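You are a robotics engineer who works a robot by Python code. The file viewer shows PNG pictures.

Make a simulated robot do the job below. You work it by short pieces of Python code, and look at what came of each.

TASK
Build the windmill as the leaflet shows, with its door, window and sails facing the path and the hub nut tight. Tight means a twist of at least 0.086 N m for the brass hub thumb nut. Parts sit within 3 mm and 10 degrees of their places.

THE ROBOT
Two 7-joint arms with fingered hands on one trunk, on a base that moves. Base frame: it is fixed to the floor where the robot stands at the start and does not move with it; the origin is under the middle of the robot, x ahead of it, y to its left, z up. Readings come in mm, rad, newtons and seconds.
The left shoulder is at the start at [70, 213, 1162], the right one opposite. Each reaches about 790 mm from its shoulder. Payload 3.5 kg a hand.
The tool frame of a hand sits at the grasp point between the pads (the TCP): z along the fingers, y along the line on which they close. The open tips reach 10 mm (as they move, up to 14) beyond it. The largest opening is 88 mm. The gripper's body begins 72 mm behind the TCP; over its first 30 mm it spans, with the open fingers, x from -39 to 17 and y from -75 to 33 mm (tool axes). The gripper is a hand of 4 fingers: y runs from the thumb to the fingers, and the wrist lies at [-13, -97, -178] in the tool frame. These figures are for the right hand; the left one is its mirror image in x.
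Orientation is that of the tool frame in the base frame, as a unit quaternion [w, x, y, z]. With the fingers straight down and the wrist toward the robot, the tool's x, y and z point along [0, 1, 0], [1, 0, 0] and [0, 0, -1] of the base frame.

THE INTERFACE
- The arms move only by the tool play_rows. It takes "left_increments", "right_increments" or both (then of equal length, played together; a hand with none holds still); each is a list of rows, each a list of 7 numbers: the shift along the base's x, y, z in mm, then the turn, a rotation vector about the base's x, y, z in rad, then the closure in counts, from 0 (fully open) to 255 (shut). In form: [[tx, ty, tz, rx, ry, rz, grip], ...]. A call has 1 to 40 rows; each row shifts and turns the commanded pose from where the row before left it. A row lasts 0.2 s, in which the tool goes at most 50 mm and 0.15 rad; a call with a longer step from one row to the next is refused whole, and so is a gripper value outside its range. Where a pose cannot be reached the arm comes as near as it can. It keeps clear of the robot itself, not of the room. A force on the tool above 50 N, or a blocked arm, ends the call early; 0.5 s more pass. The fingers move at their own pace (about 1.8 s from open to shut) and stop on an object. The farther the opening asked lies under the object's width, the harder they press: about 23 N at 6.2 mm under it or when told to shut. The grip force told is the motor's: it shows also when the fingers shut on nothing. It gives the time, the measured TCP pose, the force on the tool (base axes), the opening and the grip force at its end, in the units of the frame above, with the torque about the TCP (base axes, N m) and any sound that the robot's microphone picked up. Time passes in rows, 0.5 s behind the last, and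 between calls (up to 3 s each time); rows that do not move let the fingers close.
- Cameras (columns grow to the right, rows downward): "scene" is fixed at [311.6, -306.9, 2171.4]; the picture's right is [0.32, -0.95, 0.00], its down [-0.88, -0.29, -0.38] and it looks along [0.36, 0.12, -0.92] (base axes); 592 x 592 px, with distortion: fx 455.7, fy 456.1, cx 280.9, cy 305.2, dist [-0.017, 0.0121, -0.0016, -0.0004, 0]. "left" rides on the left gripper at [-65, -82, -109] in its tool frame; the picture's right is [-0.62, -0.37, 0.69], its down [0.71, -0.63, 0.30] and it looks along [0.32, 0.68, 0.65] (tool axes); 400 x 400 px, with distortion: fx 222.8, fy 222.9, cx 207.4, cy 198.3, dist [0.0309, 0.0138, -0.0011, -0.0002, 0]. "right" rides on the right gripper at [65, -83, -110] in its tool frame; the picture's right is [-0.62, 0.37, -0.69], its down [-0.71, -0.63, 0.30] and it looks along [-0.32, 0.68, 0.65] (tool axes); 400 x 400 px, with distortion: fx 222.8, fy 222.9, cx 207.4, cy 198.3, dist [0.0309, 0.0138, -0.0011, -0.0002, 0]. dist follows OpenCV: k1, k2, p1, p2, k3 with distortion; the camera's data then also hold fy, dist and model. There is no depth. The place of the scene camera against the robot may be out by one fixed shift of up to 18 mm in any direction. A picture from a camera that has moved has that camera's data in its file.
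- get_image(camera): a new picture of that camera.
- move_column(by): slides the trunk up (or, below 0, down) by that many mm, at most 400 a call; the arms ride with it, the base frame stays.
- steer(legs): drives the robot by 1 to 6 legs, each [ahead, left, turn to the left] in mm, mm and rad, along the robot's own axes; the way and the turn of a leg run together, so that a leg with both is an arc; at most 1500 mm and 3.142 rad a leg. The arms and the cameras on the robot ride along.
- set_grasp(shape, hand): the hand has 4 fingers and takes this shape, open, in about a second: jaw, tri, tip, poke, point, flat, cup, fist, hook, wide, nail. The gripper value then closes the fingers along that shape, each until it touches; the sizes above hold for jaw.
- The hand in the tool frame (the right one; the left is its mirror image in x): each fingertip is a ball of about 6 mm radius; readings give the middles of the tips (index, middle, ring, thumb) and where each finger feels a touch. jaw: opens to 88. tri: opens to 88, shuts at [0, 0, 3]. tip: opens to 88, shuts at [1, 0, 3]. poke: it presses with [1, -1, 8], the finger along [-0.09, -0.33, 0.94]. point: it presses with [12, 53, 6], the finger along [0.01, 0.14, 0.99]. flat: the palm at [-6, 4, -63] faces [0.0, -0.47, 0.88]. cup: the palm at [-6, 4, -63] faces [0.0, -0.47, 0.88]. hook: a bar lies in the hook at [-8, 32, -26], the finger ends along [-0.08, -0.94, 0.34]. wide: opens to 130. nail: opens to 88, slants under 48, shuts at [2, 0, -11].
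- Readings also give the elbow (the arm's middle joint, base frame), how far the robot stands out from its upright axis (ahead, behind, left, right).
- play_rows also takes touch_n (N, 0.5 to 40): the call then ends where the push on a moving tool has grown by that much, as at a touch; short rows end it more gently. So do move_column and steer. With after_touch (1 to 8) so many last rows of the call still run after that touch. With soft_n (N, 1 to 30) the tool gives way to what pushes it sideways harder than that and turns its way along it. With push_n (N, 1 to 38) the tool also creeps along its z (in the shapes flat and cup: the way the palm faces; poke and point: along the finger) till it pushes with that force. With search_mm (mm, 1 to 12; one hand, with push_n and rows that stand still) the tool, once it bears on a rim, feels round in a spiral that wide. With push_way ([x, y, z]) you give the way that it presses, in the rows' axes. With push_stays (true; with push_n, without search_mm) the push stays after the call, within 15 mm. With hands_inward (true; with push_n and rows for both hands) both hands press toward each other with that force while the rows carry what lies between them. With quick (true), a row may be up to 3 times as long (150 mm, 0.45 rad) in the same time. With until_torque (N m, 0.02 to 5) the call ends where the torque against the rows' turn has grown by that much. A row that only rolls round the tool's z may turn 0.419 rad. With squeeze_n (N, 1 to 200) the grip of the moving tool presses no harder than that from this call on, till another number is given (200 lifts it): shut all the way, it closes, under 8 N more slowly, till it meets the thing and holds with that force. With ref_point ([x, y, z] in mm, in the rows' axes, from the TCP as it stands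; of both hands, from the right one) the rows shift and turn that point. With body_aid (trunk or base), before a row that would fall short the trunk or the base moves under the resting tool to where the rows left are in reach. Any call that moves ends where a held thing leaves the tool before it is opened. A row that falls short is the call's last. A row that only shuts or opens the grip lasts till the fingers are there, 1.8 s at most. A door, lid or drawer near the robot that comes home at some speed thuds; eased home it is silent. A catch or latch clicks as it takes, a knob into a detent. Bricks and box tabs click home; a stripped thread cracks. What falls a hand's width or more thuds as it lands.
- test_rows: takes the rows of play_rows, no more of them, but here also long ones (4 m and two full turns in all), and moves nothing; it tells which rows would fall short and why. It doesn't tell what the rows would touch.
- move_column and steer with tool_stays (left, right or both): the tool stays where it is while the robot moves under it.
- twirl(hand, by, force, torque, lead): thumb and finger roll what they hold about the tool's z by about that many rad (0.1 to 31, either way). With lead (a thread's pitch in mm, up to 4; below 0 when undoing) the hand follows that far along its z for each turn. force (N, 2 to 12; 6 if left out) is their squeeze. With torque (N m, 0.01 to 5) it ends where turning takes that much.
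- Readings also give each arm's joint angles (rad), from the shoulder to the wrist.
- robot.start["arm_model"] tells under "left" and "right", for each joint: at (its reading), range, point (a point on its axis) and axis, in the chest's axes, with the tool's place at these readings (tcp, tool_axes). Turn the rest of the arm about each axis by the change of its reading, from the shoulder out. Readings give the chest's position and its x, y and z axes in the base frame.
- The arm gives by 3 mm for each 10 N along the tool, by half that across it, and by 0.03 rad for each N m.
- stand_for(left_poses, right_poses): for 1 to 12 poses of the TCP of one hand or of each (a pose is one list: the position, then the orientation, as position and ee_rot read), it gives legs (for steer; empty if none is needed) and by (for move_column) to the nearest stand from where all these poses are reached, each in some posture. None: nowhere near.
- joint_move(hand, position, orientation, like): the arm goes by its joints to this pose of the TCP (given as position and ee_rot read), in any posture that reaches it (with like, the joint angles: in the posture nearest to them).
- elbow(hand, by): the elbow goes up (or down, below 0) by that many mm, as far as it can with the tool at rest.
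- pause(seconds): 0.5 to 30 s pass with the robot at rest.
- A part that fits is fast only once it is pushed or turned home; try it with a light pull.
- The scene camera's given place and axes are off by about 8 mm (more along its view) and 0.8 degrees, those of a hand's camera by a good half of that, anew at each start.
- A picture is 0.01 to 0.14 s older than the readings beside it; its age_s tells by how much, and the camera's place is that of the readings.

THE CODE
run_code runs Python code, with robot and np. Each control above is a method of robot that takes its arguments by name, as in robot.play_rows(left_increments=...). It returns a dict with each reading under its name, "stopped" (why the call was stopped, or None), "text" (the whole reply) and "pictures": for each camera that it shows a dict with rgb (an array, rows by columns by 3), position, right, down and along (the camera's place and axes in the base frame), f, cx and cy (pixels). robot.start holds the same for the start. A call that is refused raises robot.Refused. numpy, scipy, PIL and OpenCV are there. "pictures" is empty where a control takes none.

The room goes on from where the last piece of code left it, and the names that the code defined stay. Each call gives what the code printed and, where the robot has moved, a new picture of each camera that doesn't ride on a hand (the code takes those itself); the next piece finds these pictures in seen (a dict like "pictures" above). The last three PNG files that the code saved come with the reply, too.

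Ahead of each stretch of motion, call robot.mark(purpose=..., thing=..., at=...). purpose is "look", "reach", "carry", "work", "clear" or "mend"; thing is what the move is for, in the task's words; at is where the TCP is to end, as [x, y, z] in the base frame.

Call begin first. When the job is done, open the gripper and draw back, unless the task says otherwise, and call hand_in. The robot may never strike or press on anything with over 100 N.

Request:
begin()

```text
The code runs in /workdir/runs/start0.
time: 0.0
left_position: [464.5, 278.3, 1192.3]
left_ee_rot: [0.0, 0.707, 0.707, -0.001]
left_contact_force: [0.4, 0.8, 0.3]
left_wrist_torque: [-0.01, 0.0, 0.01]
left_gripper_width: 87.5
left_grip_force: 0.1
left_shape: jaw
left_fingertips: [[-5.2, 49.4, 2.1], [9.0, 49.5, 3.0], [22.8, 50.0, 0.2], [0.3, -50.1, 1.5]]
left_joint angles: [2.909, 0.822, 0.796, 1.908, 1.203, -0.349, -0.599]
left_elbow: [142.2, 413.4, 1370.2]
right_position: [498.4, -81.2, 1166.3]
right_ee_rot: [0.001, 0.707, 0.707, -0.001]
right_contact_force: [0.8, 0.5, 0.2]
right_wrist_torque: [-0.03, 0.01, 0.01]
right_gripper_width: 87.3
right_grip_force: 0.0
right_shape: jaw
right_fingertips: [[5.0, 49.1, 2.3], [-9.0, 49.3, 2.9], [-23.0, 50.5, 0.1], [-0.2, -50.4, 1.0]]
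right_joint angles: [2.808, 0.197, 0.773, 1.833, 0.798, -0.403, -0.012]
right_elbow: [189.4, -250.8, 1433.2]
trunk travel left (down, up): [-725.0, 115.0]
robot x, y, heading: [0.9, -2.4, 0.002]
stands out: [563.0, 265.0, 494.0, 315.0]
chest position: [3.8, 1.3, 1162.9]
chest axes: [[1.0, 0.0, -0.0024], [0.0, 1.0, -0.0009], [0.0024, 0.0009, 1.0]]
at 0 s; pictures: scene
```

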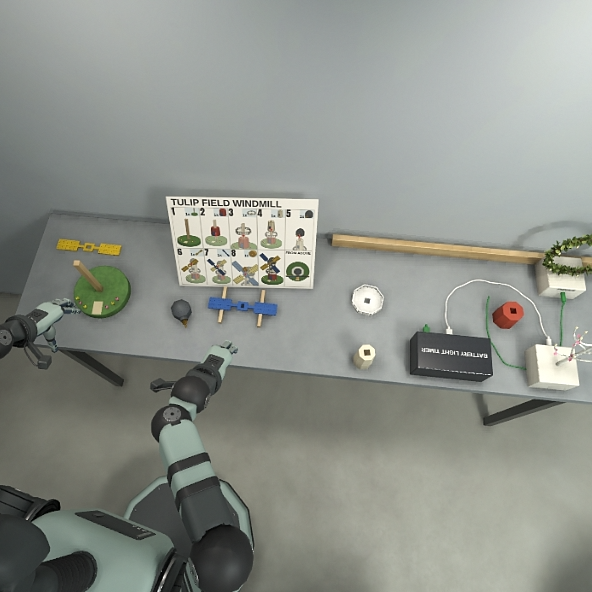

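```python
from PIL import Image
import cv2, json
print(robot.start.keys())
print(robot.start['arm_model'])
sc=robot.start['pictures']['scene']
print({k:v for k,v in sc.items() if k!='rgb'})
def save(rgb,name,box=None,s=1):
    im=Image.fromarray(np.asarray(rgb).astype(np.uint8))
    if box: im=im.crop(box)
    if s!=1: im=im.resize((int(im.width*s),int(im.height*s)),Image.LANCZOS)
    im.save(name)
save(sc['rgb'],'leaf.png',(155,185,335,335),6)
l=robot.get_image(camera='left'); r=robot.get_image(camera='right')
print(l.keys(), l['text'])
save(l['pictures']['left']['rgb'],'l.png',s=2)
save(r['pictures']['right']['rgb'],'r.png',s=2)
```

```text
dict_keys(['stopped', 'text', 'time', 'left_position', 'left_ee_rot', 'left_contact_force', 'left_wrist_torque', 'left_gripper_width', 'left_grip_force', 'left_shape', 'left_fingertips', 'left_joint angles', 'left_elbow', 'right_position', 'right_ee_rot', 'right_contact_force', 'right_wrist_torque', 'right_gripper_width', 'right_grip_force', 'right_shape', 'right_fingertips', 'right_joint angles', 'right_elbow', 'trunk travel left (down, up)', 'robot x, y, heading', 'stands out', 'chest position', 'chest axes', 'pictures', 'arm_model'])
{'left': {'at': [2.90877, 0.82118, 0.79639, 1.90852, 1.20323, -0.34854, -0.59812], 'range': [[-1.15192, 2.96706], [-0.40143, 2.56563], [-2.56563, 2.56563], [0.03491, 2.51327], [-1.46608, 1.46608], [-2.00713, 2.00713], [-3.00197, 3.00197]], 'point': [[67.2, 144.3, 0.5], [67.2, 211.8, 0.5], [81.0, 276.6, 59.3], [136.2, 413.5, 206.6], [304.1, 273.2, 252.3], [361.4, 287.2, 210.6], [394.7, 287.2, 166.8]], 'axis': [[0.0, -1.0, -0.0009], [-0.9736, -0.0002, 0.2283], [-0.1556, -0.7313, -0.664], [0.5791, 0.477, -0.6611], [0.4119, 0.5286, 0.7423], [0.4485, -0.8267, 0.3398], [-0.6048, -0.0008, 0.7964]], 'slides':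 [False, False, False, False, False, False, False], 'tcp': [459.0, 274.7, 33.1], 'tool_axes': [[-0.0001, 1.0, 0.0009], [1.0, 0.0001, 0.0038], [0.0038, 0.0009, -1.0]]}, 'right': {'at': [2.80754, 0.1967, 0.77248, 1.83242, 0.79709, -0.403, -0.01292], 'range': [[-1.15192, 2.96706], [-0.40143, 2.56563], [-2.56563, 2.56563], [0.03491, 2.51327], [-1.46608, 1.46608], [-2.00713, 2.00713], [-3.00197, 3.00197]], 'point': [[67.2, -146.5, 0.2], [67.2, -214.0, 0.1], [95.5, -231.3, 82.2], [182.3, -252.1, 270.7], [332.8, -94.7, 220.5], [395.6, -95.0, 184.7], [428.9, -95.0, 140.9]], 'axis': [[0.0, -1.0, -0.0009], [0.9455, 0.0003, -0.3257], [0.3194, -0.1963, 0.9271], [-0.6143, 0.702, 0.3603], [-0.4952, 0.0126, -0.8687], [-0.0102, -0.9999, -0.0086], [0.605, 0.0007, -0.7962]], 'slides': [False, False, False, False, False, False, False], 'tcp': [493.2, -82.2, 7.3], 'tool_axes': [[0.0, 1.0, 0.0009], [1.0, 0.0, 0.004], [0.004, 0.0009, -1.0]]}}
{'position': array([ 311.6, -306.9, 2171.4]), 'right': array([ 0.3184, -0.948 ,  0.    ]), 'down': array([-0.8767, -0.2944, -0.3803]), 'along': array([ 0.3605,  0.1211, -0.9249]), 'f': 455.7, 'cx': 280.9, 'cy': 305.2, 'fy': 456.1, 'dist': array([-0.017 ,  0.0121, -0.0016, -0.0004,  0.    ]), 'model': 'radial', 'age_s': 0.051}
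dict_keys(['stopped', 'text', 'taken', 'pictures']) taken
at 0 s; pictures: leaf.png, l.png, r.png
```

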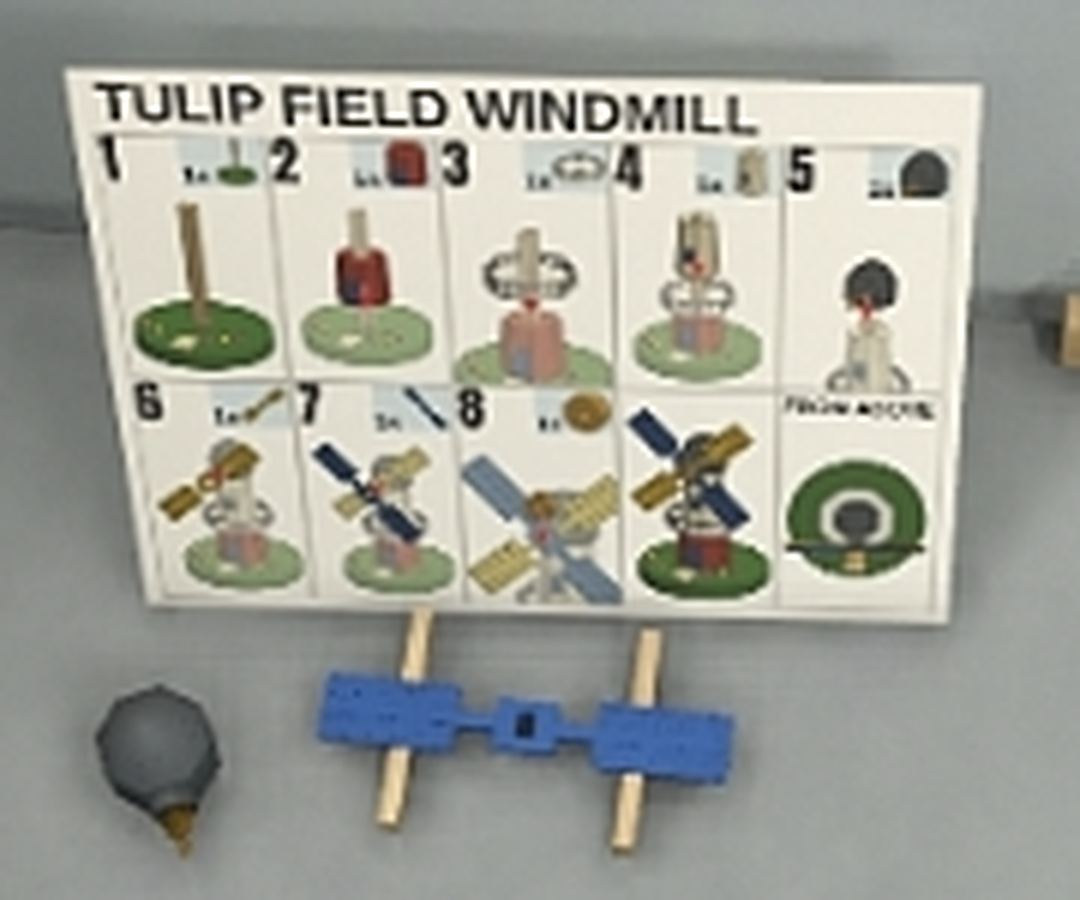

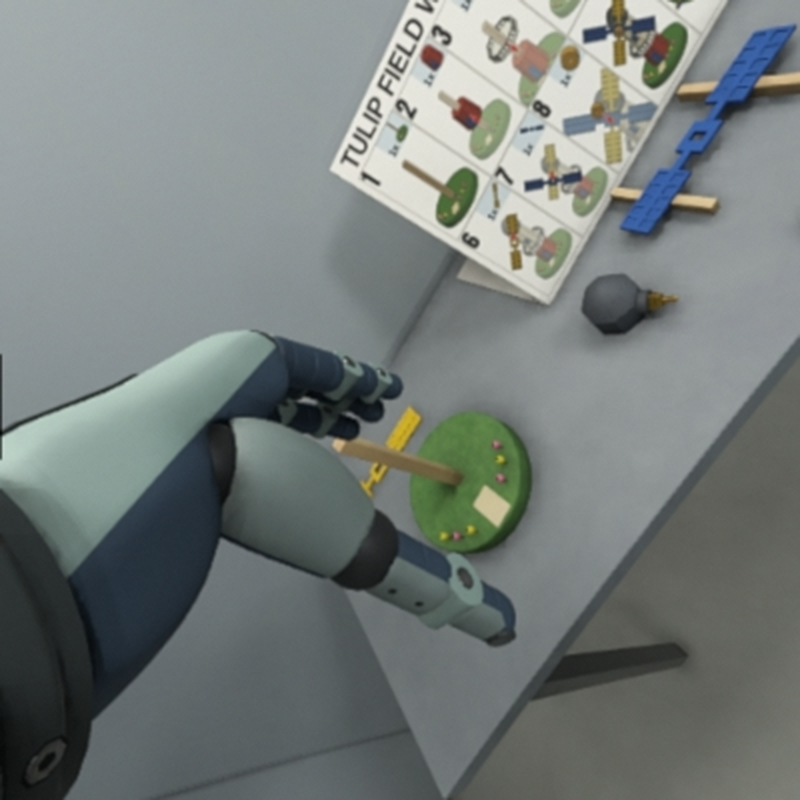

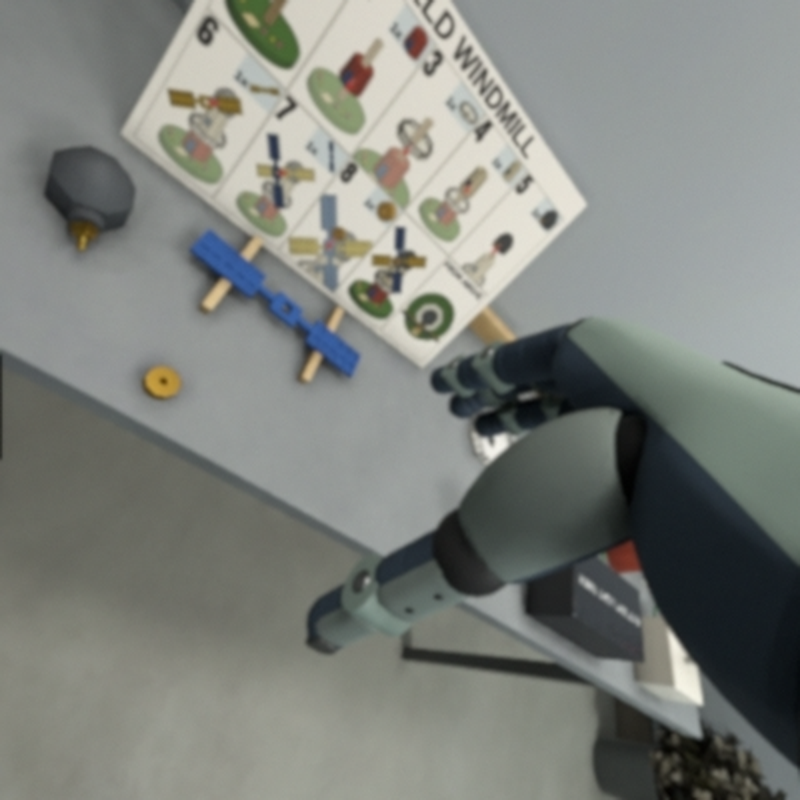

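```python
from scipy.spatial.transform import Rotation as Rot
L0=l['pictures']['left']; R0=r['pictures']['right']; S0=sc
print({k:v for k,v in L0.items() if k!='rgb'})
print({k:v for k,v in R0.items() if k!='rgb'})
def Kof(c): return np.array([[c['f'],0,c['cx']],[0,c.get('fy',c['f']),c['cy']],[0,0,1.]])
def Rof(c):
    M=np.array([c['right'],c['down'],c['along']],float).T
    u,s,vt=np.linalg.svd(M); return u@vt
def ray(c,u,v):
    p=cv2.undistortPoints(np.array([[[u,v]]],float),Kof(c),np.array(c['dist'],float))[0,0]
    d=Rof(c)@np.array([p[0],p[1],1.]); return np.array(c['position'],float),d/np.linalg.norm(d)
def atz(c,u,v,z):
    o,d=ray(c,u,v); return o+d*(z-o[2])/d[2]
def proj(c,P):
    P=np.atleast_2d(np.array(P,float)); q=(P-np.array(c['position']))@Rof(c)
    p,_=cv2.projectPoints(q,np.zeros(3),np.zeros(3),Kof(c),np.array(c['dist'],float)); return p[:,0,:].squeeze()
def tri(*obs):
    A=np.zeros((3,3));b=np.zeros(3);rs=[]
    for c,u,v in obs:
        o,d=ray(c,u,v);M=np.eye(3)-np.outer(d,d);A+=M;b+=M@o;rs.append((o,M))
    p=np.linalg.solve(A,b)
    return p,[round(float(np.linalg.norm(M@(p-o))),1) for o,M in rs]
from PIL import ImageDraw
def zoom(c,name,box,s,grid=10,pts=None):
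    im=Image.fromarray(np.asarray(c['rgb']).astype(np.uint8)).crop(box)
    im=im.resize((int(im.width*s),int(im.height*s)),Image.BICUBIC)
    d=ImageDraw.Draw(im)
    if grid:
        for x in range((box[0]//grid+1)*grid,box[2],grid):
            X=(x-box[0]+.5)*s; d.line([X,0,X,8],fill=(255,0,0)); d.text((X+2,8),str(x),fill=(255,0,0))
        for y in range((box[1]//grid+1)*grid,box[3],grid):
            Y=(y-box[1]+.5)*s; d.line([0,Y,8,Y],fill=(255,0,0)); d.text((10,Y-5),str(y),fill=(255,0,0))
    if pts is not None:
        for p in np.atleast_2d(pts):
            X=(p[0]-box[0]+.5)*s;Y=(p[1]-box[1]+.5)*s; d.ellipse([X-2,Y-2,X+2,Y+2],fill=(255,0,255))
    im.save(name)
zoom(S0,'a.png',(45,225,205,345),7)
zoom(S0,'b.png',(335,265,592,400),5)
zoom(L0,'c.png',(160,0,400,290),4,20)
```

```text
{'position': array([ 381.2,  214. , 1302.4]), 'right': array([-0.3695, -0.6198, -0.6924]), 'down': array([-0.6297,  0.7149, -0.3039]), 'along': array([ 0.6834,  0.3237, -0.6543]), 'f': 222.8, 'cx': 207.4, 'cy': 198.3, 'fy': 222.9, 'dist': array([ 0.0309,  0.0138, -0.0011, -0.0002,  0.    ]), 'model': 'radial', 'age_s': 0.034}
{'position': array([ 416.1,  -14.9, 1277.3]), 'right': array([ 0.3682, -0.6189,  0.6938]), 'down': array([-0.6301, -0.7148, -0.3033]), 'along': array([ 0.6837, -0.3254, -0.6532]), 'f': 222.8, 'cx': 207.4, 'cy': 198.3, 'fy': 222.9, 'dist': array([ 0.0309,  0.0138, -0.0011, -0.0002,  0.    ]), 'model': 'radial', 'age_s': 0.032}
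at 0 s; pictures: a.png, b.png, c.png
```

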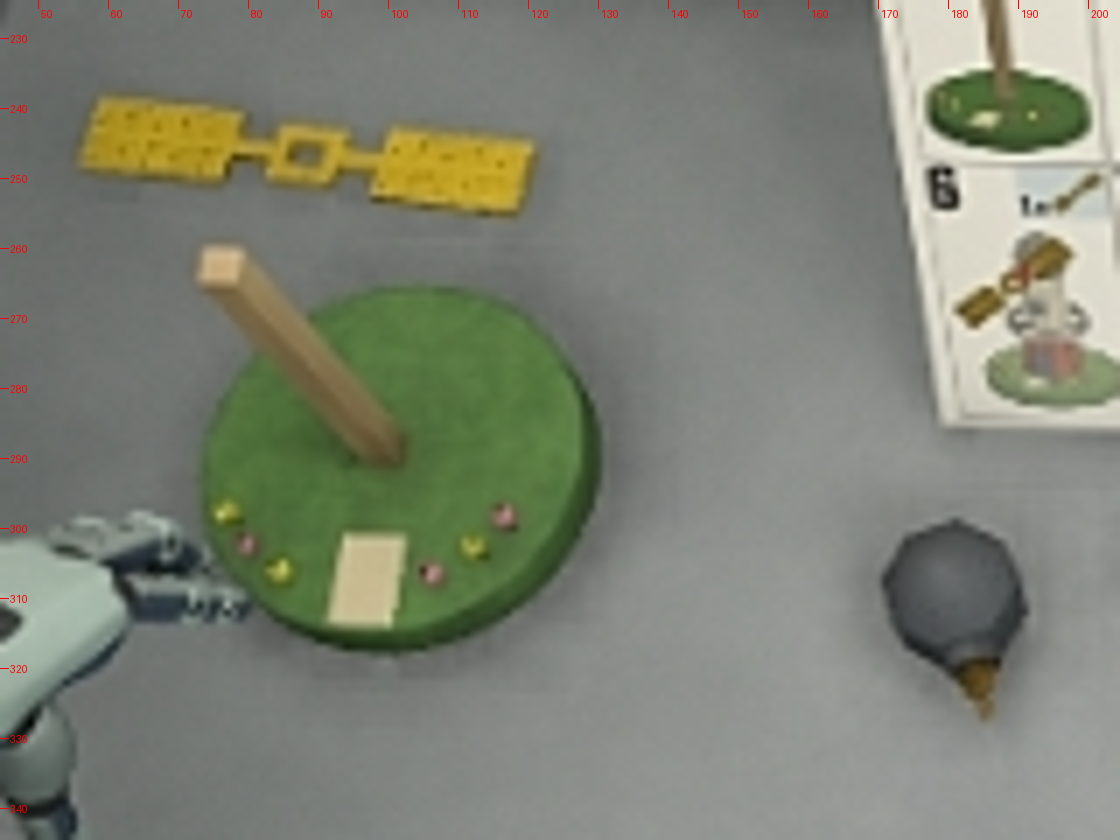

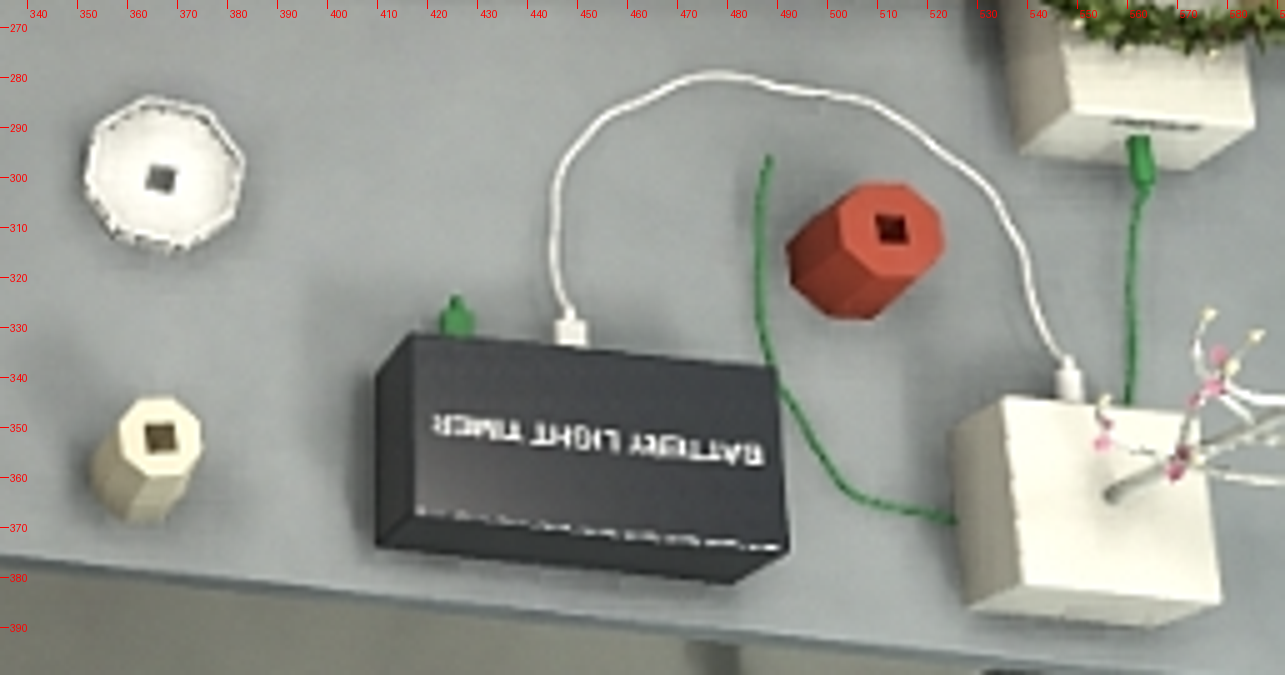

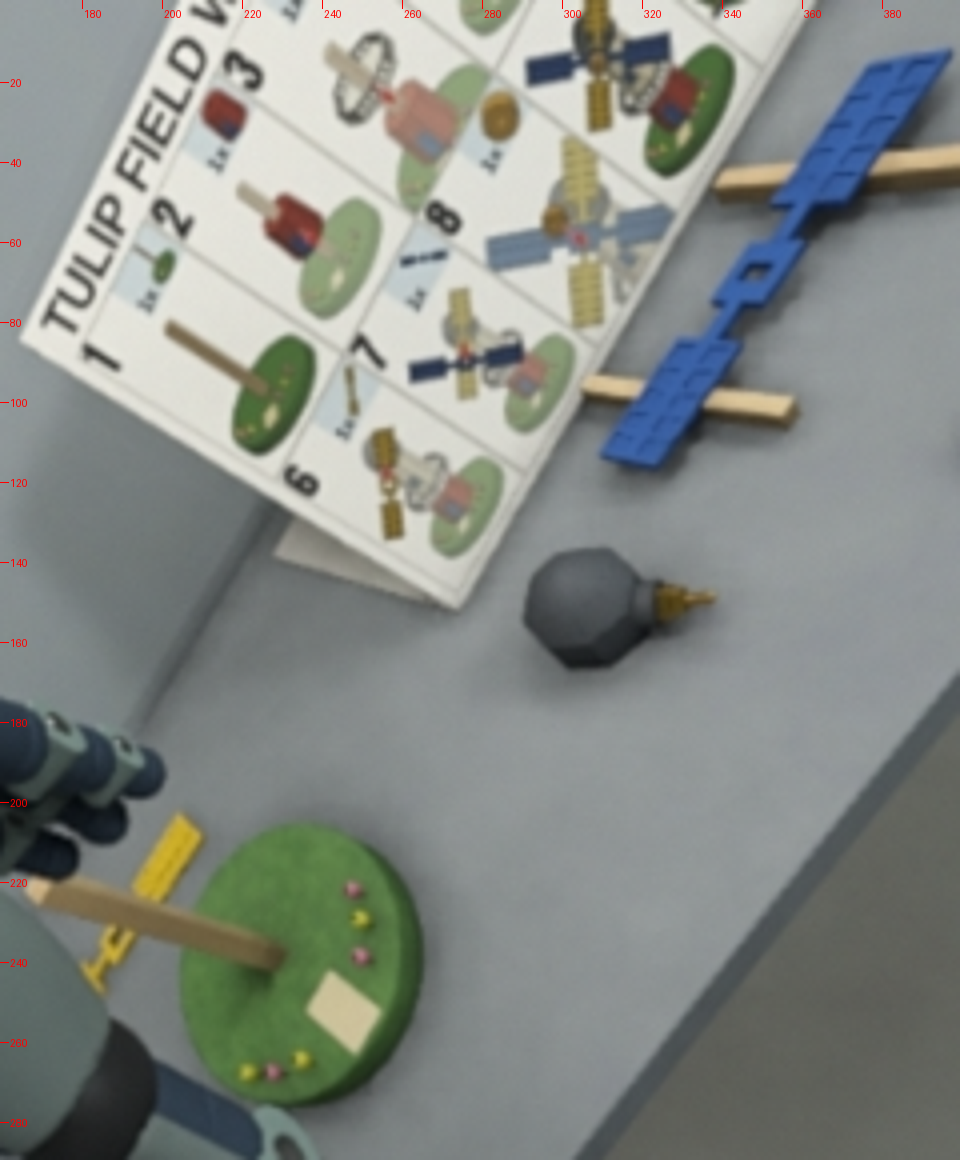

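```python
zoom(R0,'a.png',(0,50,220,220),5,10)
zoom(R0,'b.png',(50,0,300,190),5,10)
zoom(S0,'c.png',(160,275,300,345),8,10)
```

```text
at 0 s; pictures: a.png, b.png, c.png
```

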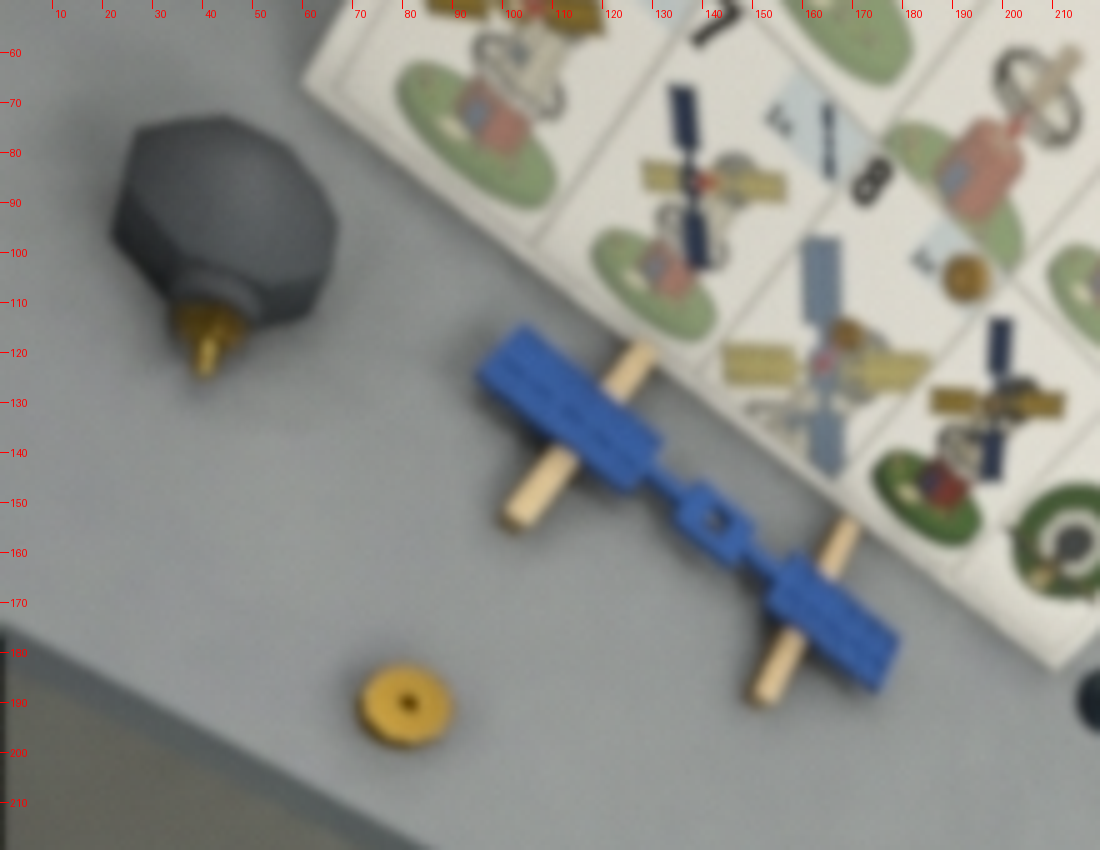

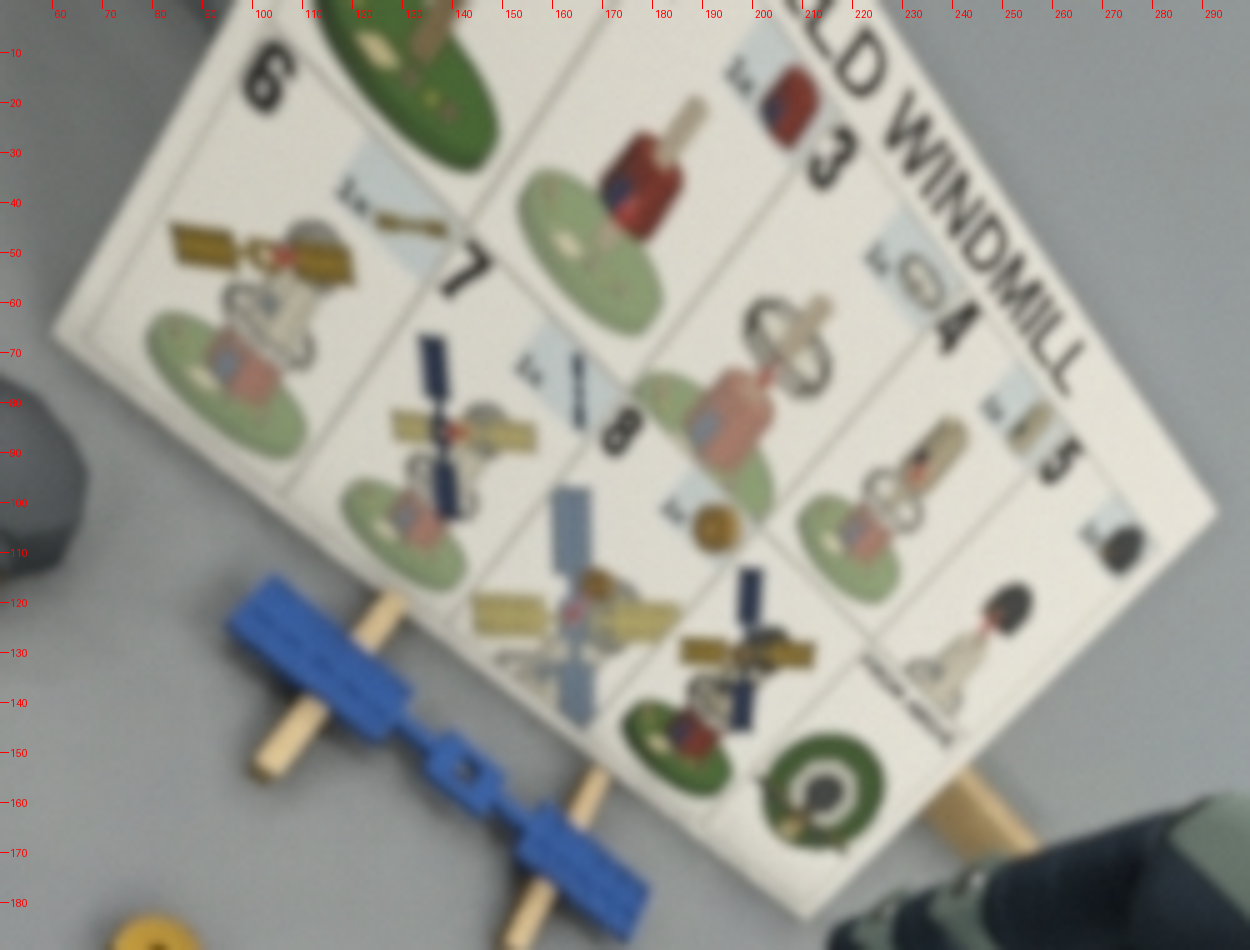

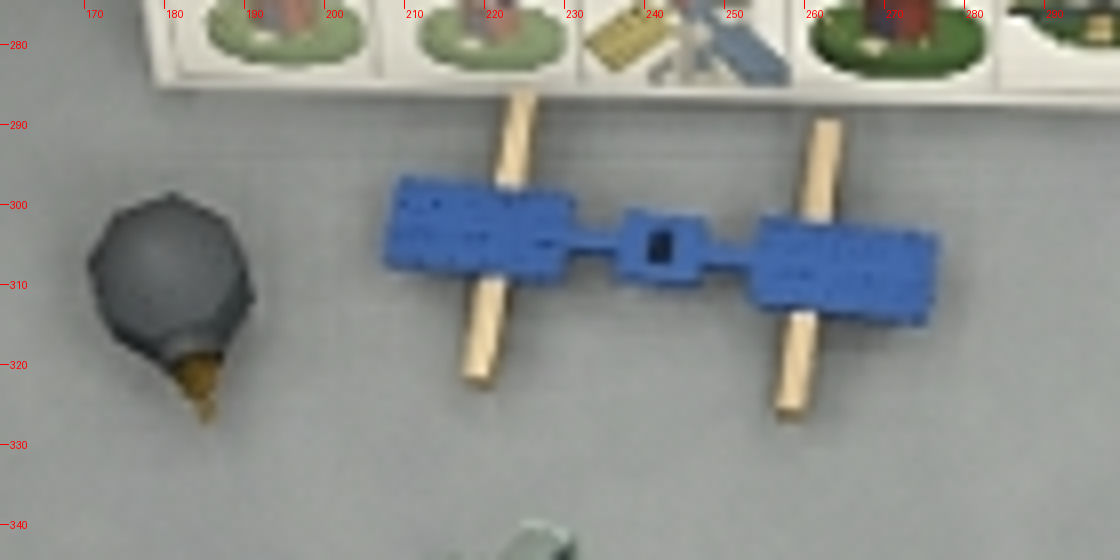

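```python
np.set_printoptions(precision=1,suppress=True,linewidth=150)
def zp(box,s,X,Y): return (box[0]+X/s-.5, box[1]+Y/s-.5)
bL=((160,0),4); bR=((0,50),5); bS=((160,275),8); bA=((45,225),7); bB=((335,265),5)
def o(c,b,X,Y): return (c,)+zp(b[0],b[1],X,Y)
T={
'bluehole':[o(L0,bL,757,270),o(R0,bR,715,520),o(S0,bS,660,247)],
'blue far-left':[o(L0,bL,601,456),o(R0,bR,524,323),o(S0,bS,397,177)],
'blue near-left':[o(L0,bL,660,464),o(R0,bR,477,372),o(S0,bS,385,266)],
'blue far-right':[o(L0,bL,870,58),o(R0,bR,900,640),o(S0,bS,938,234)],
'blue near-right':[o(L0,bL,951,49),o(R0,bR,879,692),o(S0,bS,930,324)],
'dowel1 near':[o(L0,bL,795,405),o(R0,bR,512,520),o(S0,bS,477,378)],
'axle tip':[o(L0,bL,716,598),o(R0,bR,204,378),o(S0,bS,207,420)],
'leaf BL':[o(L0,bL,459,608),o(R0,bR,302,85),o(S0,bS,160,89)],
'leaf BR':[o(R0,bR,1057,671),(S0,155+948/6-.5,185+623/6-.5)],
'leaf TL':[o(L0,bL,20,340),(S0,155+66/6-.5,185+70/6-.5)],
'leaf TR':[(R0,50+1219/5-.5,512/5-.5),(S0,155+982/6-.5,185+86/6-.5)],
'post top':[o(L0,bL,35,889),o(S0,bA,222,265)],
'path FL':[o(L0,bL,307,1008),o(S0,bA,345,533)],
'path FR':[o(L0,bL,331,971),o(S0,bA,406,536)],
'path NL':[o(L0,bL,357,1054),o(S0,bA,329,624)],
'path NR':[o(L0,bL,381,1014),o(S0,bA,392,627)],
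'tulipR':[o(L0,bL,353,889),o(S0,bA,505,516)],
'tulipL':[o(L0,bL,248,1072),o(S0,bA,228,511)],
'yel far-right':[o(L0,bL,183,813),o(S0,bA,537,143)],
'yel near-right':[o(L0,bL,203,836),o(S0,bA,520,212)],
}
for k,v in T.items():
    print(k,tri(*v), tri(*v[:2]) if len(v)==3 else '')
```

```text
bluehole (array([787.1, -17.7, 853.7]), [2.0, 3.3, 1.8]) (array([786.1, -16.6, 855.6]), [2.6, 2.6])
blue far-left (array([783.3,  93.4, 850.5]), [3.4, 5.2, 3.1]) (array([781.7,  94.8, 853.6]), [4.0, 4.0])
blue near-left (array([746. ,  84.1, 851.5]), [2.9, 5.4, 3.8]) (array([741.5,  86.1, 858.1]), [3.5, 3.5])
blue far-right (array([ 825.7, -120.9,  856. ]), [1.5, 2.1, 0.8]) (array([ 830.9, -123.3,  851.3]), [1.4, 1.4])
blue near-right (array([ 791.2, -129.4,  853.1]), [2.3, 3.3, 1.8]) (array([ 799.1, -133.2,  845.5]), [2.0, 2.0])
dowel1 near (array([714.4,  32.6, 844. ]), [2.7, 3.3, 1.8]) (array([708.5,  34.4, 851.7]), [2.1, 2.1])
axle tip (array([664.7, 125.9, 844.3]), [2.8, 3.8, 2.7]) (array([659.9, 126.7, 851.7]), [2.4, 2.4])
leaf BL (array([792.4, 205.7, 840.3]), [3.1, 6.4, 7.0]) (array([788.3, 207.9, 846.4]), [3.3, 3.3])
leaf BR (array([ 911.8, -210.9,  854.8]), [0.4, 0.4]) 
leaf TL (array([ 938.9,  251. , 1106.9]), [6.1, 6.1]) 
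leaf TR (array([1051.3, -165.2, 1125.9]), [1.5, 1.5]) 
post top (array([ 690.5,  434.2, 1043.7]), [9.7, 9.7]) 
path FL (array([659.5, 447.3, 830.6]), [5.4, 5.4]) 
path FR (array([668.2, 421.1, 827.6]), [4.9, 4.9]) 
path NL (array([620.7, 441.1, 815.8]), [5.1, 5.1]) 
path NR (array([629.3, 413.3, 815. ]), [5.1, 5.1]) 
tulipR (array([685.7, 370.1, 849.5]), [4.0, 4.0]) 
tulipL (array([646.5, 495.5, 848. ]), [7.4, 7.4]) 
yel far-right (array([877.4, 462.1, 818.1]), [5.9, 5.9]) 
yel near-right (array([840.1, 453.9, 819.9]), [7.6, 7.6])
at 0 s; pictures: none, as the robot has not moved
```

```python
zt=838
def pz(c,b,X,Y,z): return atz(c,*zp(b[0],b[1],X,Y),z)
e1=pz(S0,bB,0,555,zt); e2=pz(S0,bB,1285,672,zt); print('edge',e1,e2,np.degrees(np.arctan2(*(e2-e1)[[0,1]]*[1,-1])))
print('edge R',pz(R0,bR,0,622,zt),pz(R0,bR,430,845,zt))
print('edge L',pz(L0,bL,960,668,zt),pz(L0,bL,572,1158,zt))
print('nut',pz(R0,bR,408,703,zt+10),pz(R0,bR,361,703,zt+10),pz(R0,bR,454,706,zt+10))
print('gallery hole',pz(S0,bB,161,179,zt+5),'rim',pz(S0,bB,85,175,zt+20),pz(S0,bB,245,175,zt+20))
for h in (60,70,80,90,100):
    print(h,'cream top',pz(S0,bB,160,437,zt+h),'red top',pz(S0,bB,892,229,zt+h))
print('cream bottom', pz(S0,bB,92,470,zt),pz(S0,bB,125,520,zt),pz(S0,bB,160,520,zt))
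print('red bottom', pz(S0,bB,786,252,zt),pz(S0,bB,795,295,zt),pz(S0,bB,826,318,zt),pz(S0,bB,870,318,zt))
print('post foot',pz(S0,bA,385,450,zt+20),pz(L0,bL,272,957,zt+20))
print('yel',pz(S0,bA,307,155,zt+3),pz(S0,bA,98,96,zt+3),pz(S0,bA,80,166,zt+3),pz(S0,bA,537,143,zt+3),pz(S0,bA,520,212,zt+3))
print('timer',[pz(S0,bB,*p,zt+70) for p in [(412,334),(776,367),(790,550),(414,514)]])
zoom(S0,'a.png',(340,275,400,380),10)
zoom(S0,'b.png',(475,285,545,345),14)
save(S0['rgb'],'c.png',s=2)
```

```text
edge [ 667.7 -355.7  838. ] [  838.9 -1091.6   838. ] 13.098961775786064
edge R [563.4  93.4 838. ] [594.  -37.7 838. ]
edge L [560.6  99.5 838. ] [500.1 366.  838. ]
nut [624.3   4.7 848. ] [612.7  14.4 848. ] [635.5  -6.1 848. ]
gallery hole [ 931.8 -385.4  843. ] rim [ 912.2 -338.6  858. ] [ 944.2 -433.8  858. ]
60 cream top [ 748.2 -422.4  898. ] red top [1014.7 -809.8  898. ]
70 cream top [ 744.7 -421.5  908. ] red top [1009.1 -805.9  908. ]
80 cream top [ 741.3 -420.6  918. ] red top [1003.6 -801.9  918. ]
90 cream top [ 737.9 -419.7  928. ] red top [ 998.1 -798.   928. ]
100 cream top [ 734.4 -418.8  938. ] red top [ 992.6 -794.   938. ]
cream bottom [ 735.6 -394.   838. ] [ 712.  -420.9  838. ] [ 718.6 -440.8  838. ]
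red bottom [1010.8 -772.   838. ] [ 983.7 -781.7  838. ] [ 974.6 -802.4  838. ] [ 983.3 -828.5  838. ]
post foot [693.5 427.7 858. ] [689.7 442.8 858. ]
yel [825.3 543.8 841. ] [822.2 654.8 841. ] [785.3 644.  841. ] [866.2 442.4 841. ] [829.9 433.5 841. ]
timer [array([ 852.5, -546.2,  908. ]), array([ 900., -753.,  908.]), array([ 793.4, -777.4,  908. ]), array([ 746.5, -570.2,  908. ])]
at 0 s; pictures: a.png, b.png, c.png
```

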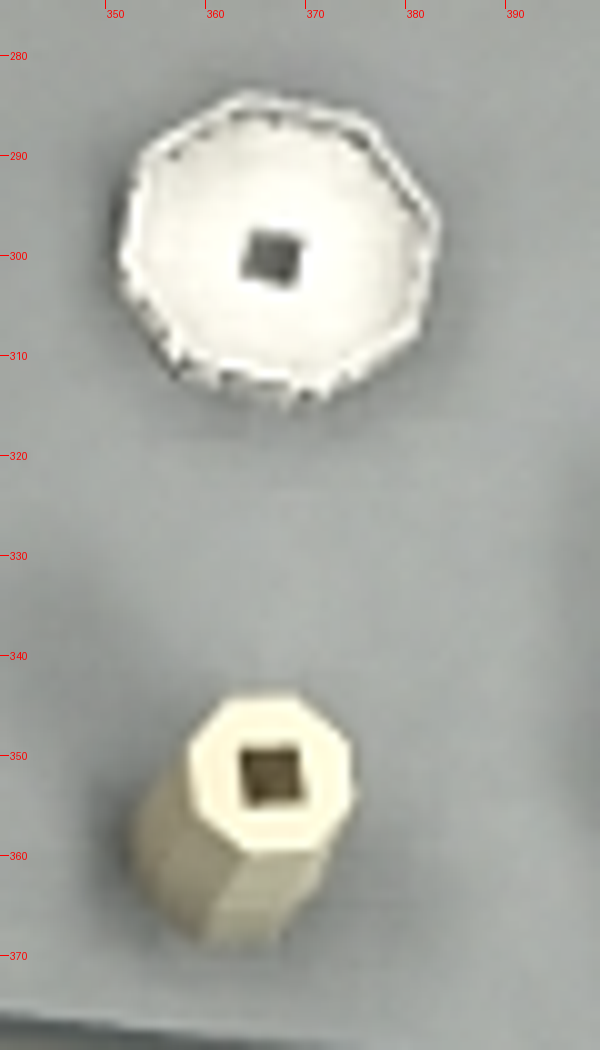

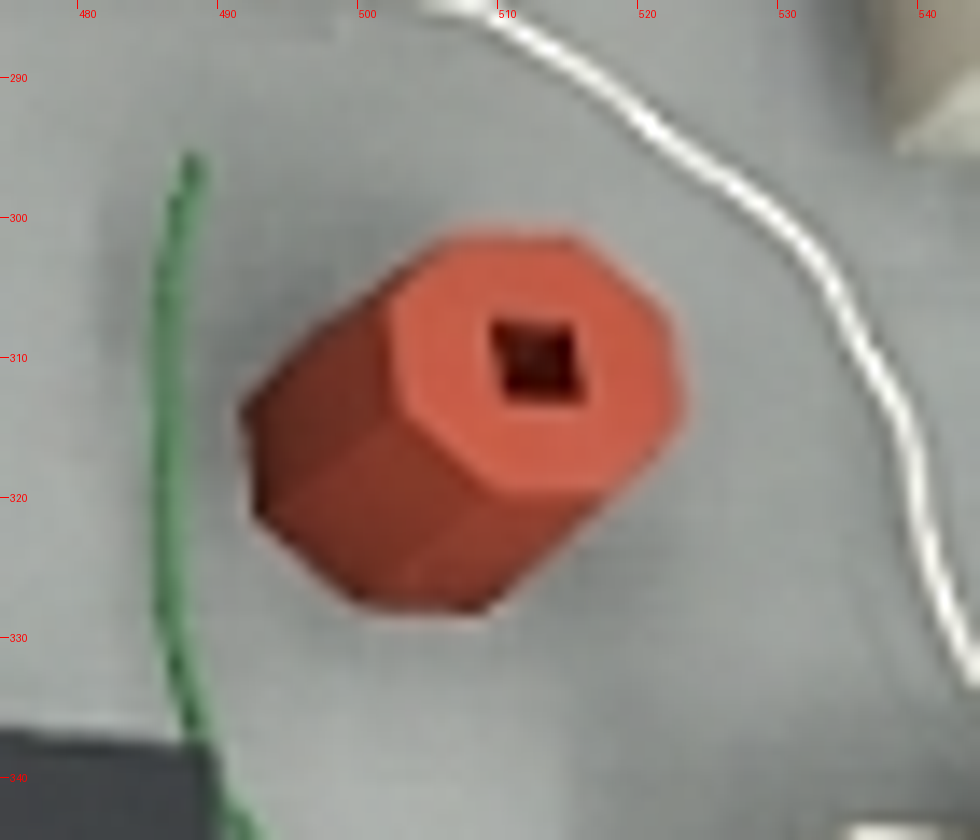

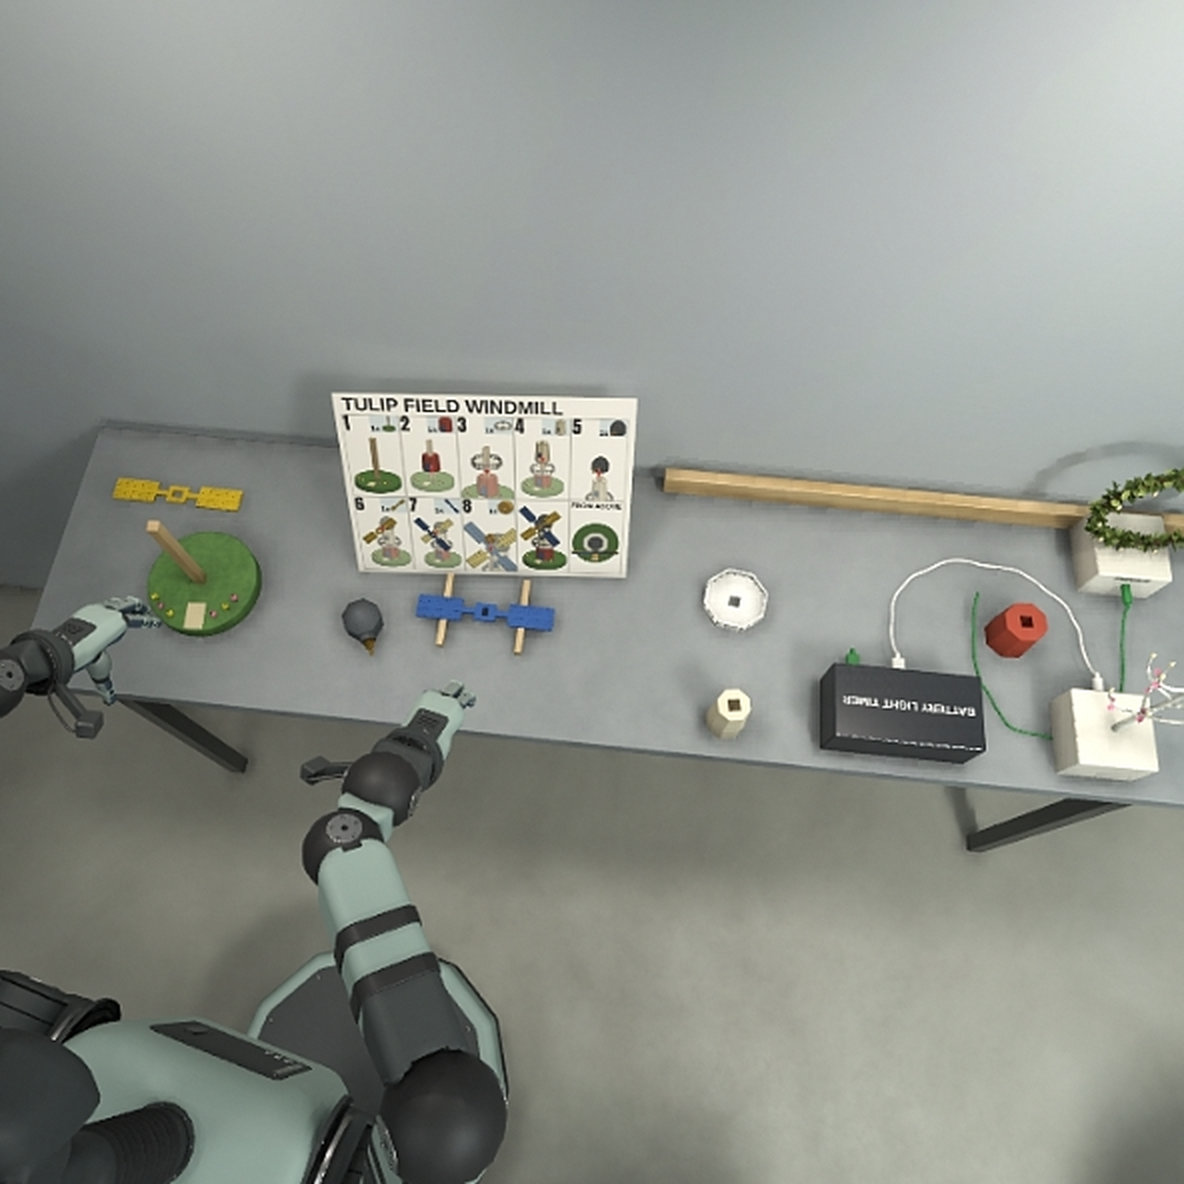

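```python
from scipy.optimize import least_squares
TH=np.radians(13.0); Nn=np.array([np.cos(TH),np.sin(TH),0]); Tt=np.array([-np.sin(TH),np.cos(TH),0]); UP=np.array([0,0,1.])
RT=np.array([Nn,Tt,UP]).T
def W(a,b,z): return RT@np.array([a,b,z],float)
def AB(p): return np.array(p,float)@RT
def octv(cx,cy,z,flat,yaw,k):
    r=flat/2/np.cos(np.pi/8); an=yaw+np.pi/8+k*np.pi/4
    return np.array([cx+r*np.cos(an),cy+r*np.sin(an),z])
def sqv(cx,cy,z,w,yaw,k):
    r=w/np.sqrt(2); an=yaw+np.pi/4+k*np.pi/2
    return np.array([cx+r*np.cos(an),cy+r*np.sin(an),z])
def fit_tower(c,b,top,bot,hole,x0):
    def f(x):
        cx,cy,yaw,h,ft,fb,w=x; r=[]
        for k,p in top.items(): r+=list(proj(c,octv(cx,cy,zt+h,ft,yaw,k))-zp(b[0],b[1],*p))
        for k,p in bot.items(): r+=list(proj(c,octv(cx,cy,zt,fb,yaw,k))-zp(b[0],b[1],*p))
        for k,p in hole.items(): r+=list(proj(c,sqv(cx,cy,zt+h,w,yaw,k))-zp(b[0],b[1],*p))
        return r
    s=least_squares(f,x0); return s.x,np.abs(s.fun).max()
x,e=fit_tower(S0,((475,285),14),{0:(452,232),1:(386,295),2:(402,413),3:(495,492),4:(615,494),5:(686,425),6:(670,318),7:(575,233)},
  {1:(240,412),2:(252,515),3:(362,612),4:(490,615)},{0:(489,319),1:(501,402),2:(586,404),3:(573,320)},[1003,-802,.3,80,60,70,18])
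print('red',x,np.degrees(x[2]),e,AB([x[0],x[1],0])); red0=x
x,e=fit_tower(S0,((340,275),10),{0:(230,697),1:(186,748),2:(192,812),3:(245,853),4:(312,851),5:(356,803),6:(349,737),7:(298,693)},
  {1:(132,825),2:(137,890),3:(198,945),4:(270,943)},{0:(239,749),1:(244,808),2:(306,803),3:(299,744)},[741,-420,.3,80,45,55,18])
print('cream',x,np.degrees(x[2]),e,AB([x[0],x[1],0])); cream0=x
print('legs',AB(atz(S0,121,384,0)),AB(atz(S0,487,423,0)))
print('table corners',AB(atz(S0,51,211,zt)),AB(atz(S0,18,312,zt)))
print('robot base',[AB(atz(S0,u/2,v/2,250)) for u,v in [(325,953),(275,985),(448,958),(490,1010),(506,1080)]])
print('white box',[AB(pz(S0,bB,*p,zt+80)) for p in [(1003,397),(1200,410),(1220,600),(1020,583)]],[AB(pz(S0,bB,*p,zt)) for p in [(953,430),(967,605),(1155,625)]])
print('timer',[AB(pz(S0,bB,*p,zt+80)) for p in [(412,334),(776,367),(790,550),(414,514)]],[AB(pz(S0,bB,*p,zt)) for p in [(376,372),(376,546),(735,583)]])
zoom(S0,'a.png',(500,220,592,400),6)
zoom(R0,'b.png',(240,250,400,400),6)
```

```text
red [1012.  -807.8    0.3   64.3   61.    68.7   18.7] 15.941401206185542 0.6441775607262912 [  804.3 -1014.8     0. ]
cream [ 739.7 -420.7    0.4   84.5   46.5   53.8   17.5] 20.884108275823905 0.42699004486246395 [ 626.1 -576.3    0. ]
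legs [639.4 444.8   0. ] [  623.3 -1300.1     0. ]
table corners [1053.4  511.5  838. ] [675.9 507.4 838. ]
robot base [array([245. , 103.1, 250. ]), array([177.1, 189.3, 250. ]), array([ 259.9, -140.7,  250. ]), array([ 174. , -235.3,  250. ]), array([  56. , -280.8,  250. ])]
white box [array([  697.9, -1061.5,   918. ]), array([  700.6, -1174.3,   918. ]), array([  589.1, -1169.4,   918. ]), array([  588.4, -1058.8,   918. ])] [array([  703.2, -1072.7,   838. ]), array([  594.6, -1069.8,   838. ]), array([  592.9, -1179.8,   838. ])]
timer [array([ 704. , -721.2,  918. ]), array([ 703.8, -931.6,  918. ]), array([ 595.3, -931.5,  918. ]), array([ 596.2, -720.7,  918. ])] [array([ 707. , -721.2,  838. ]), array([ 597.4, -720.2,  838. ]), array([ 595. , -933.1,  838. ])]
at 0 s; pictures: a.png, b.png
```

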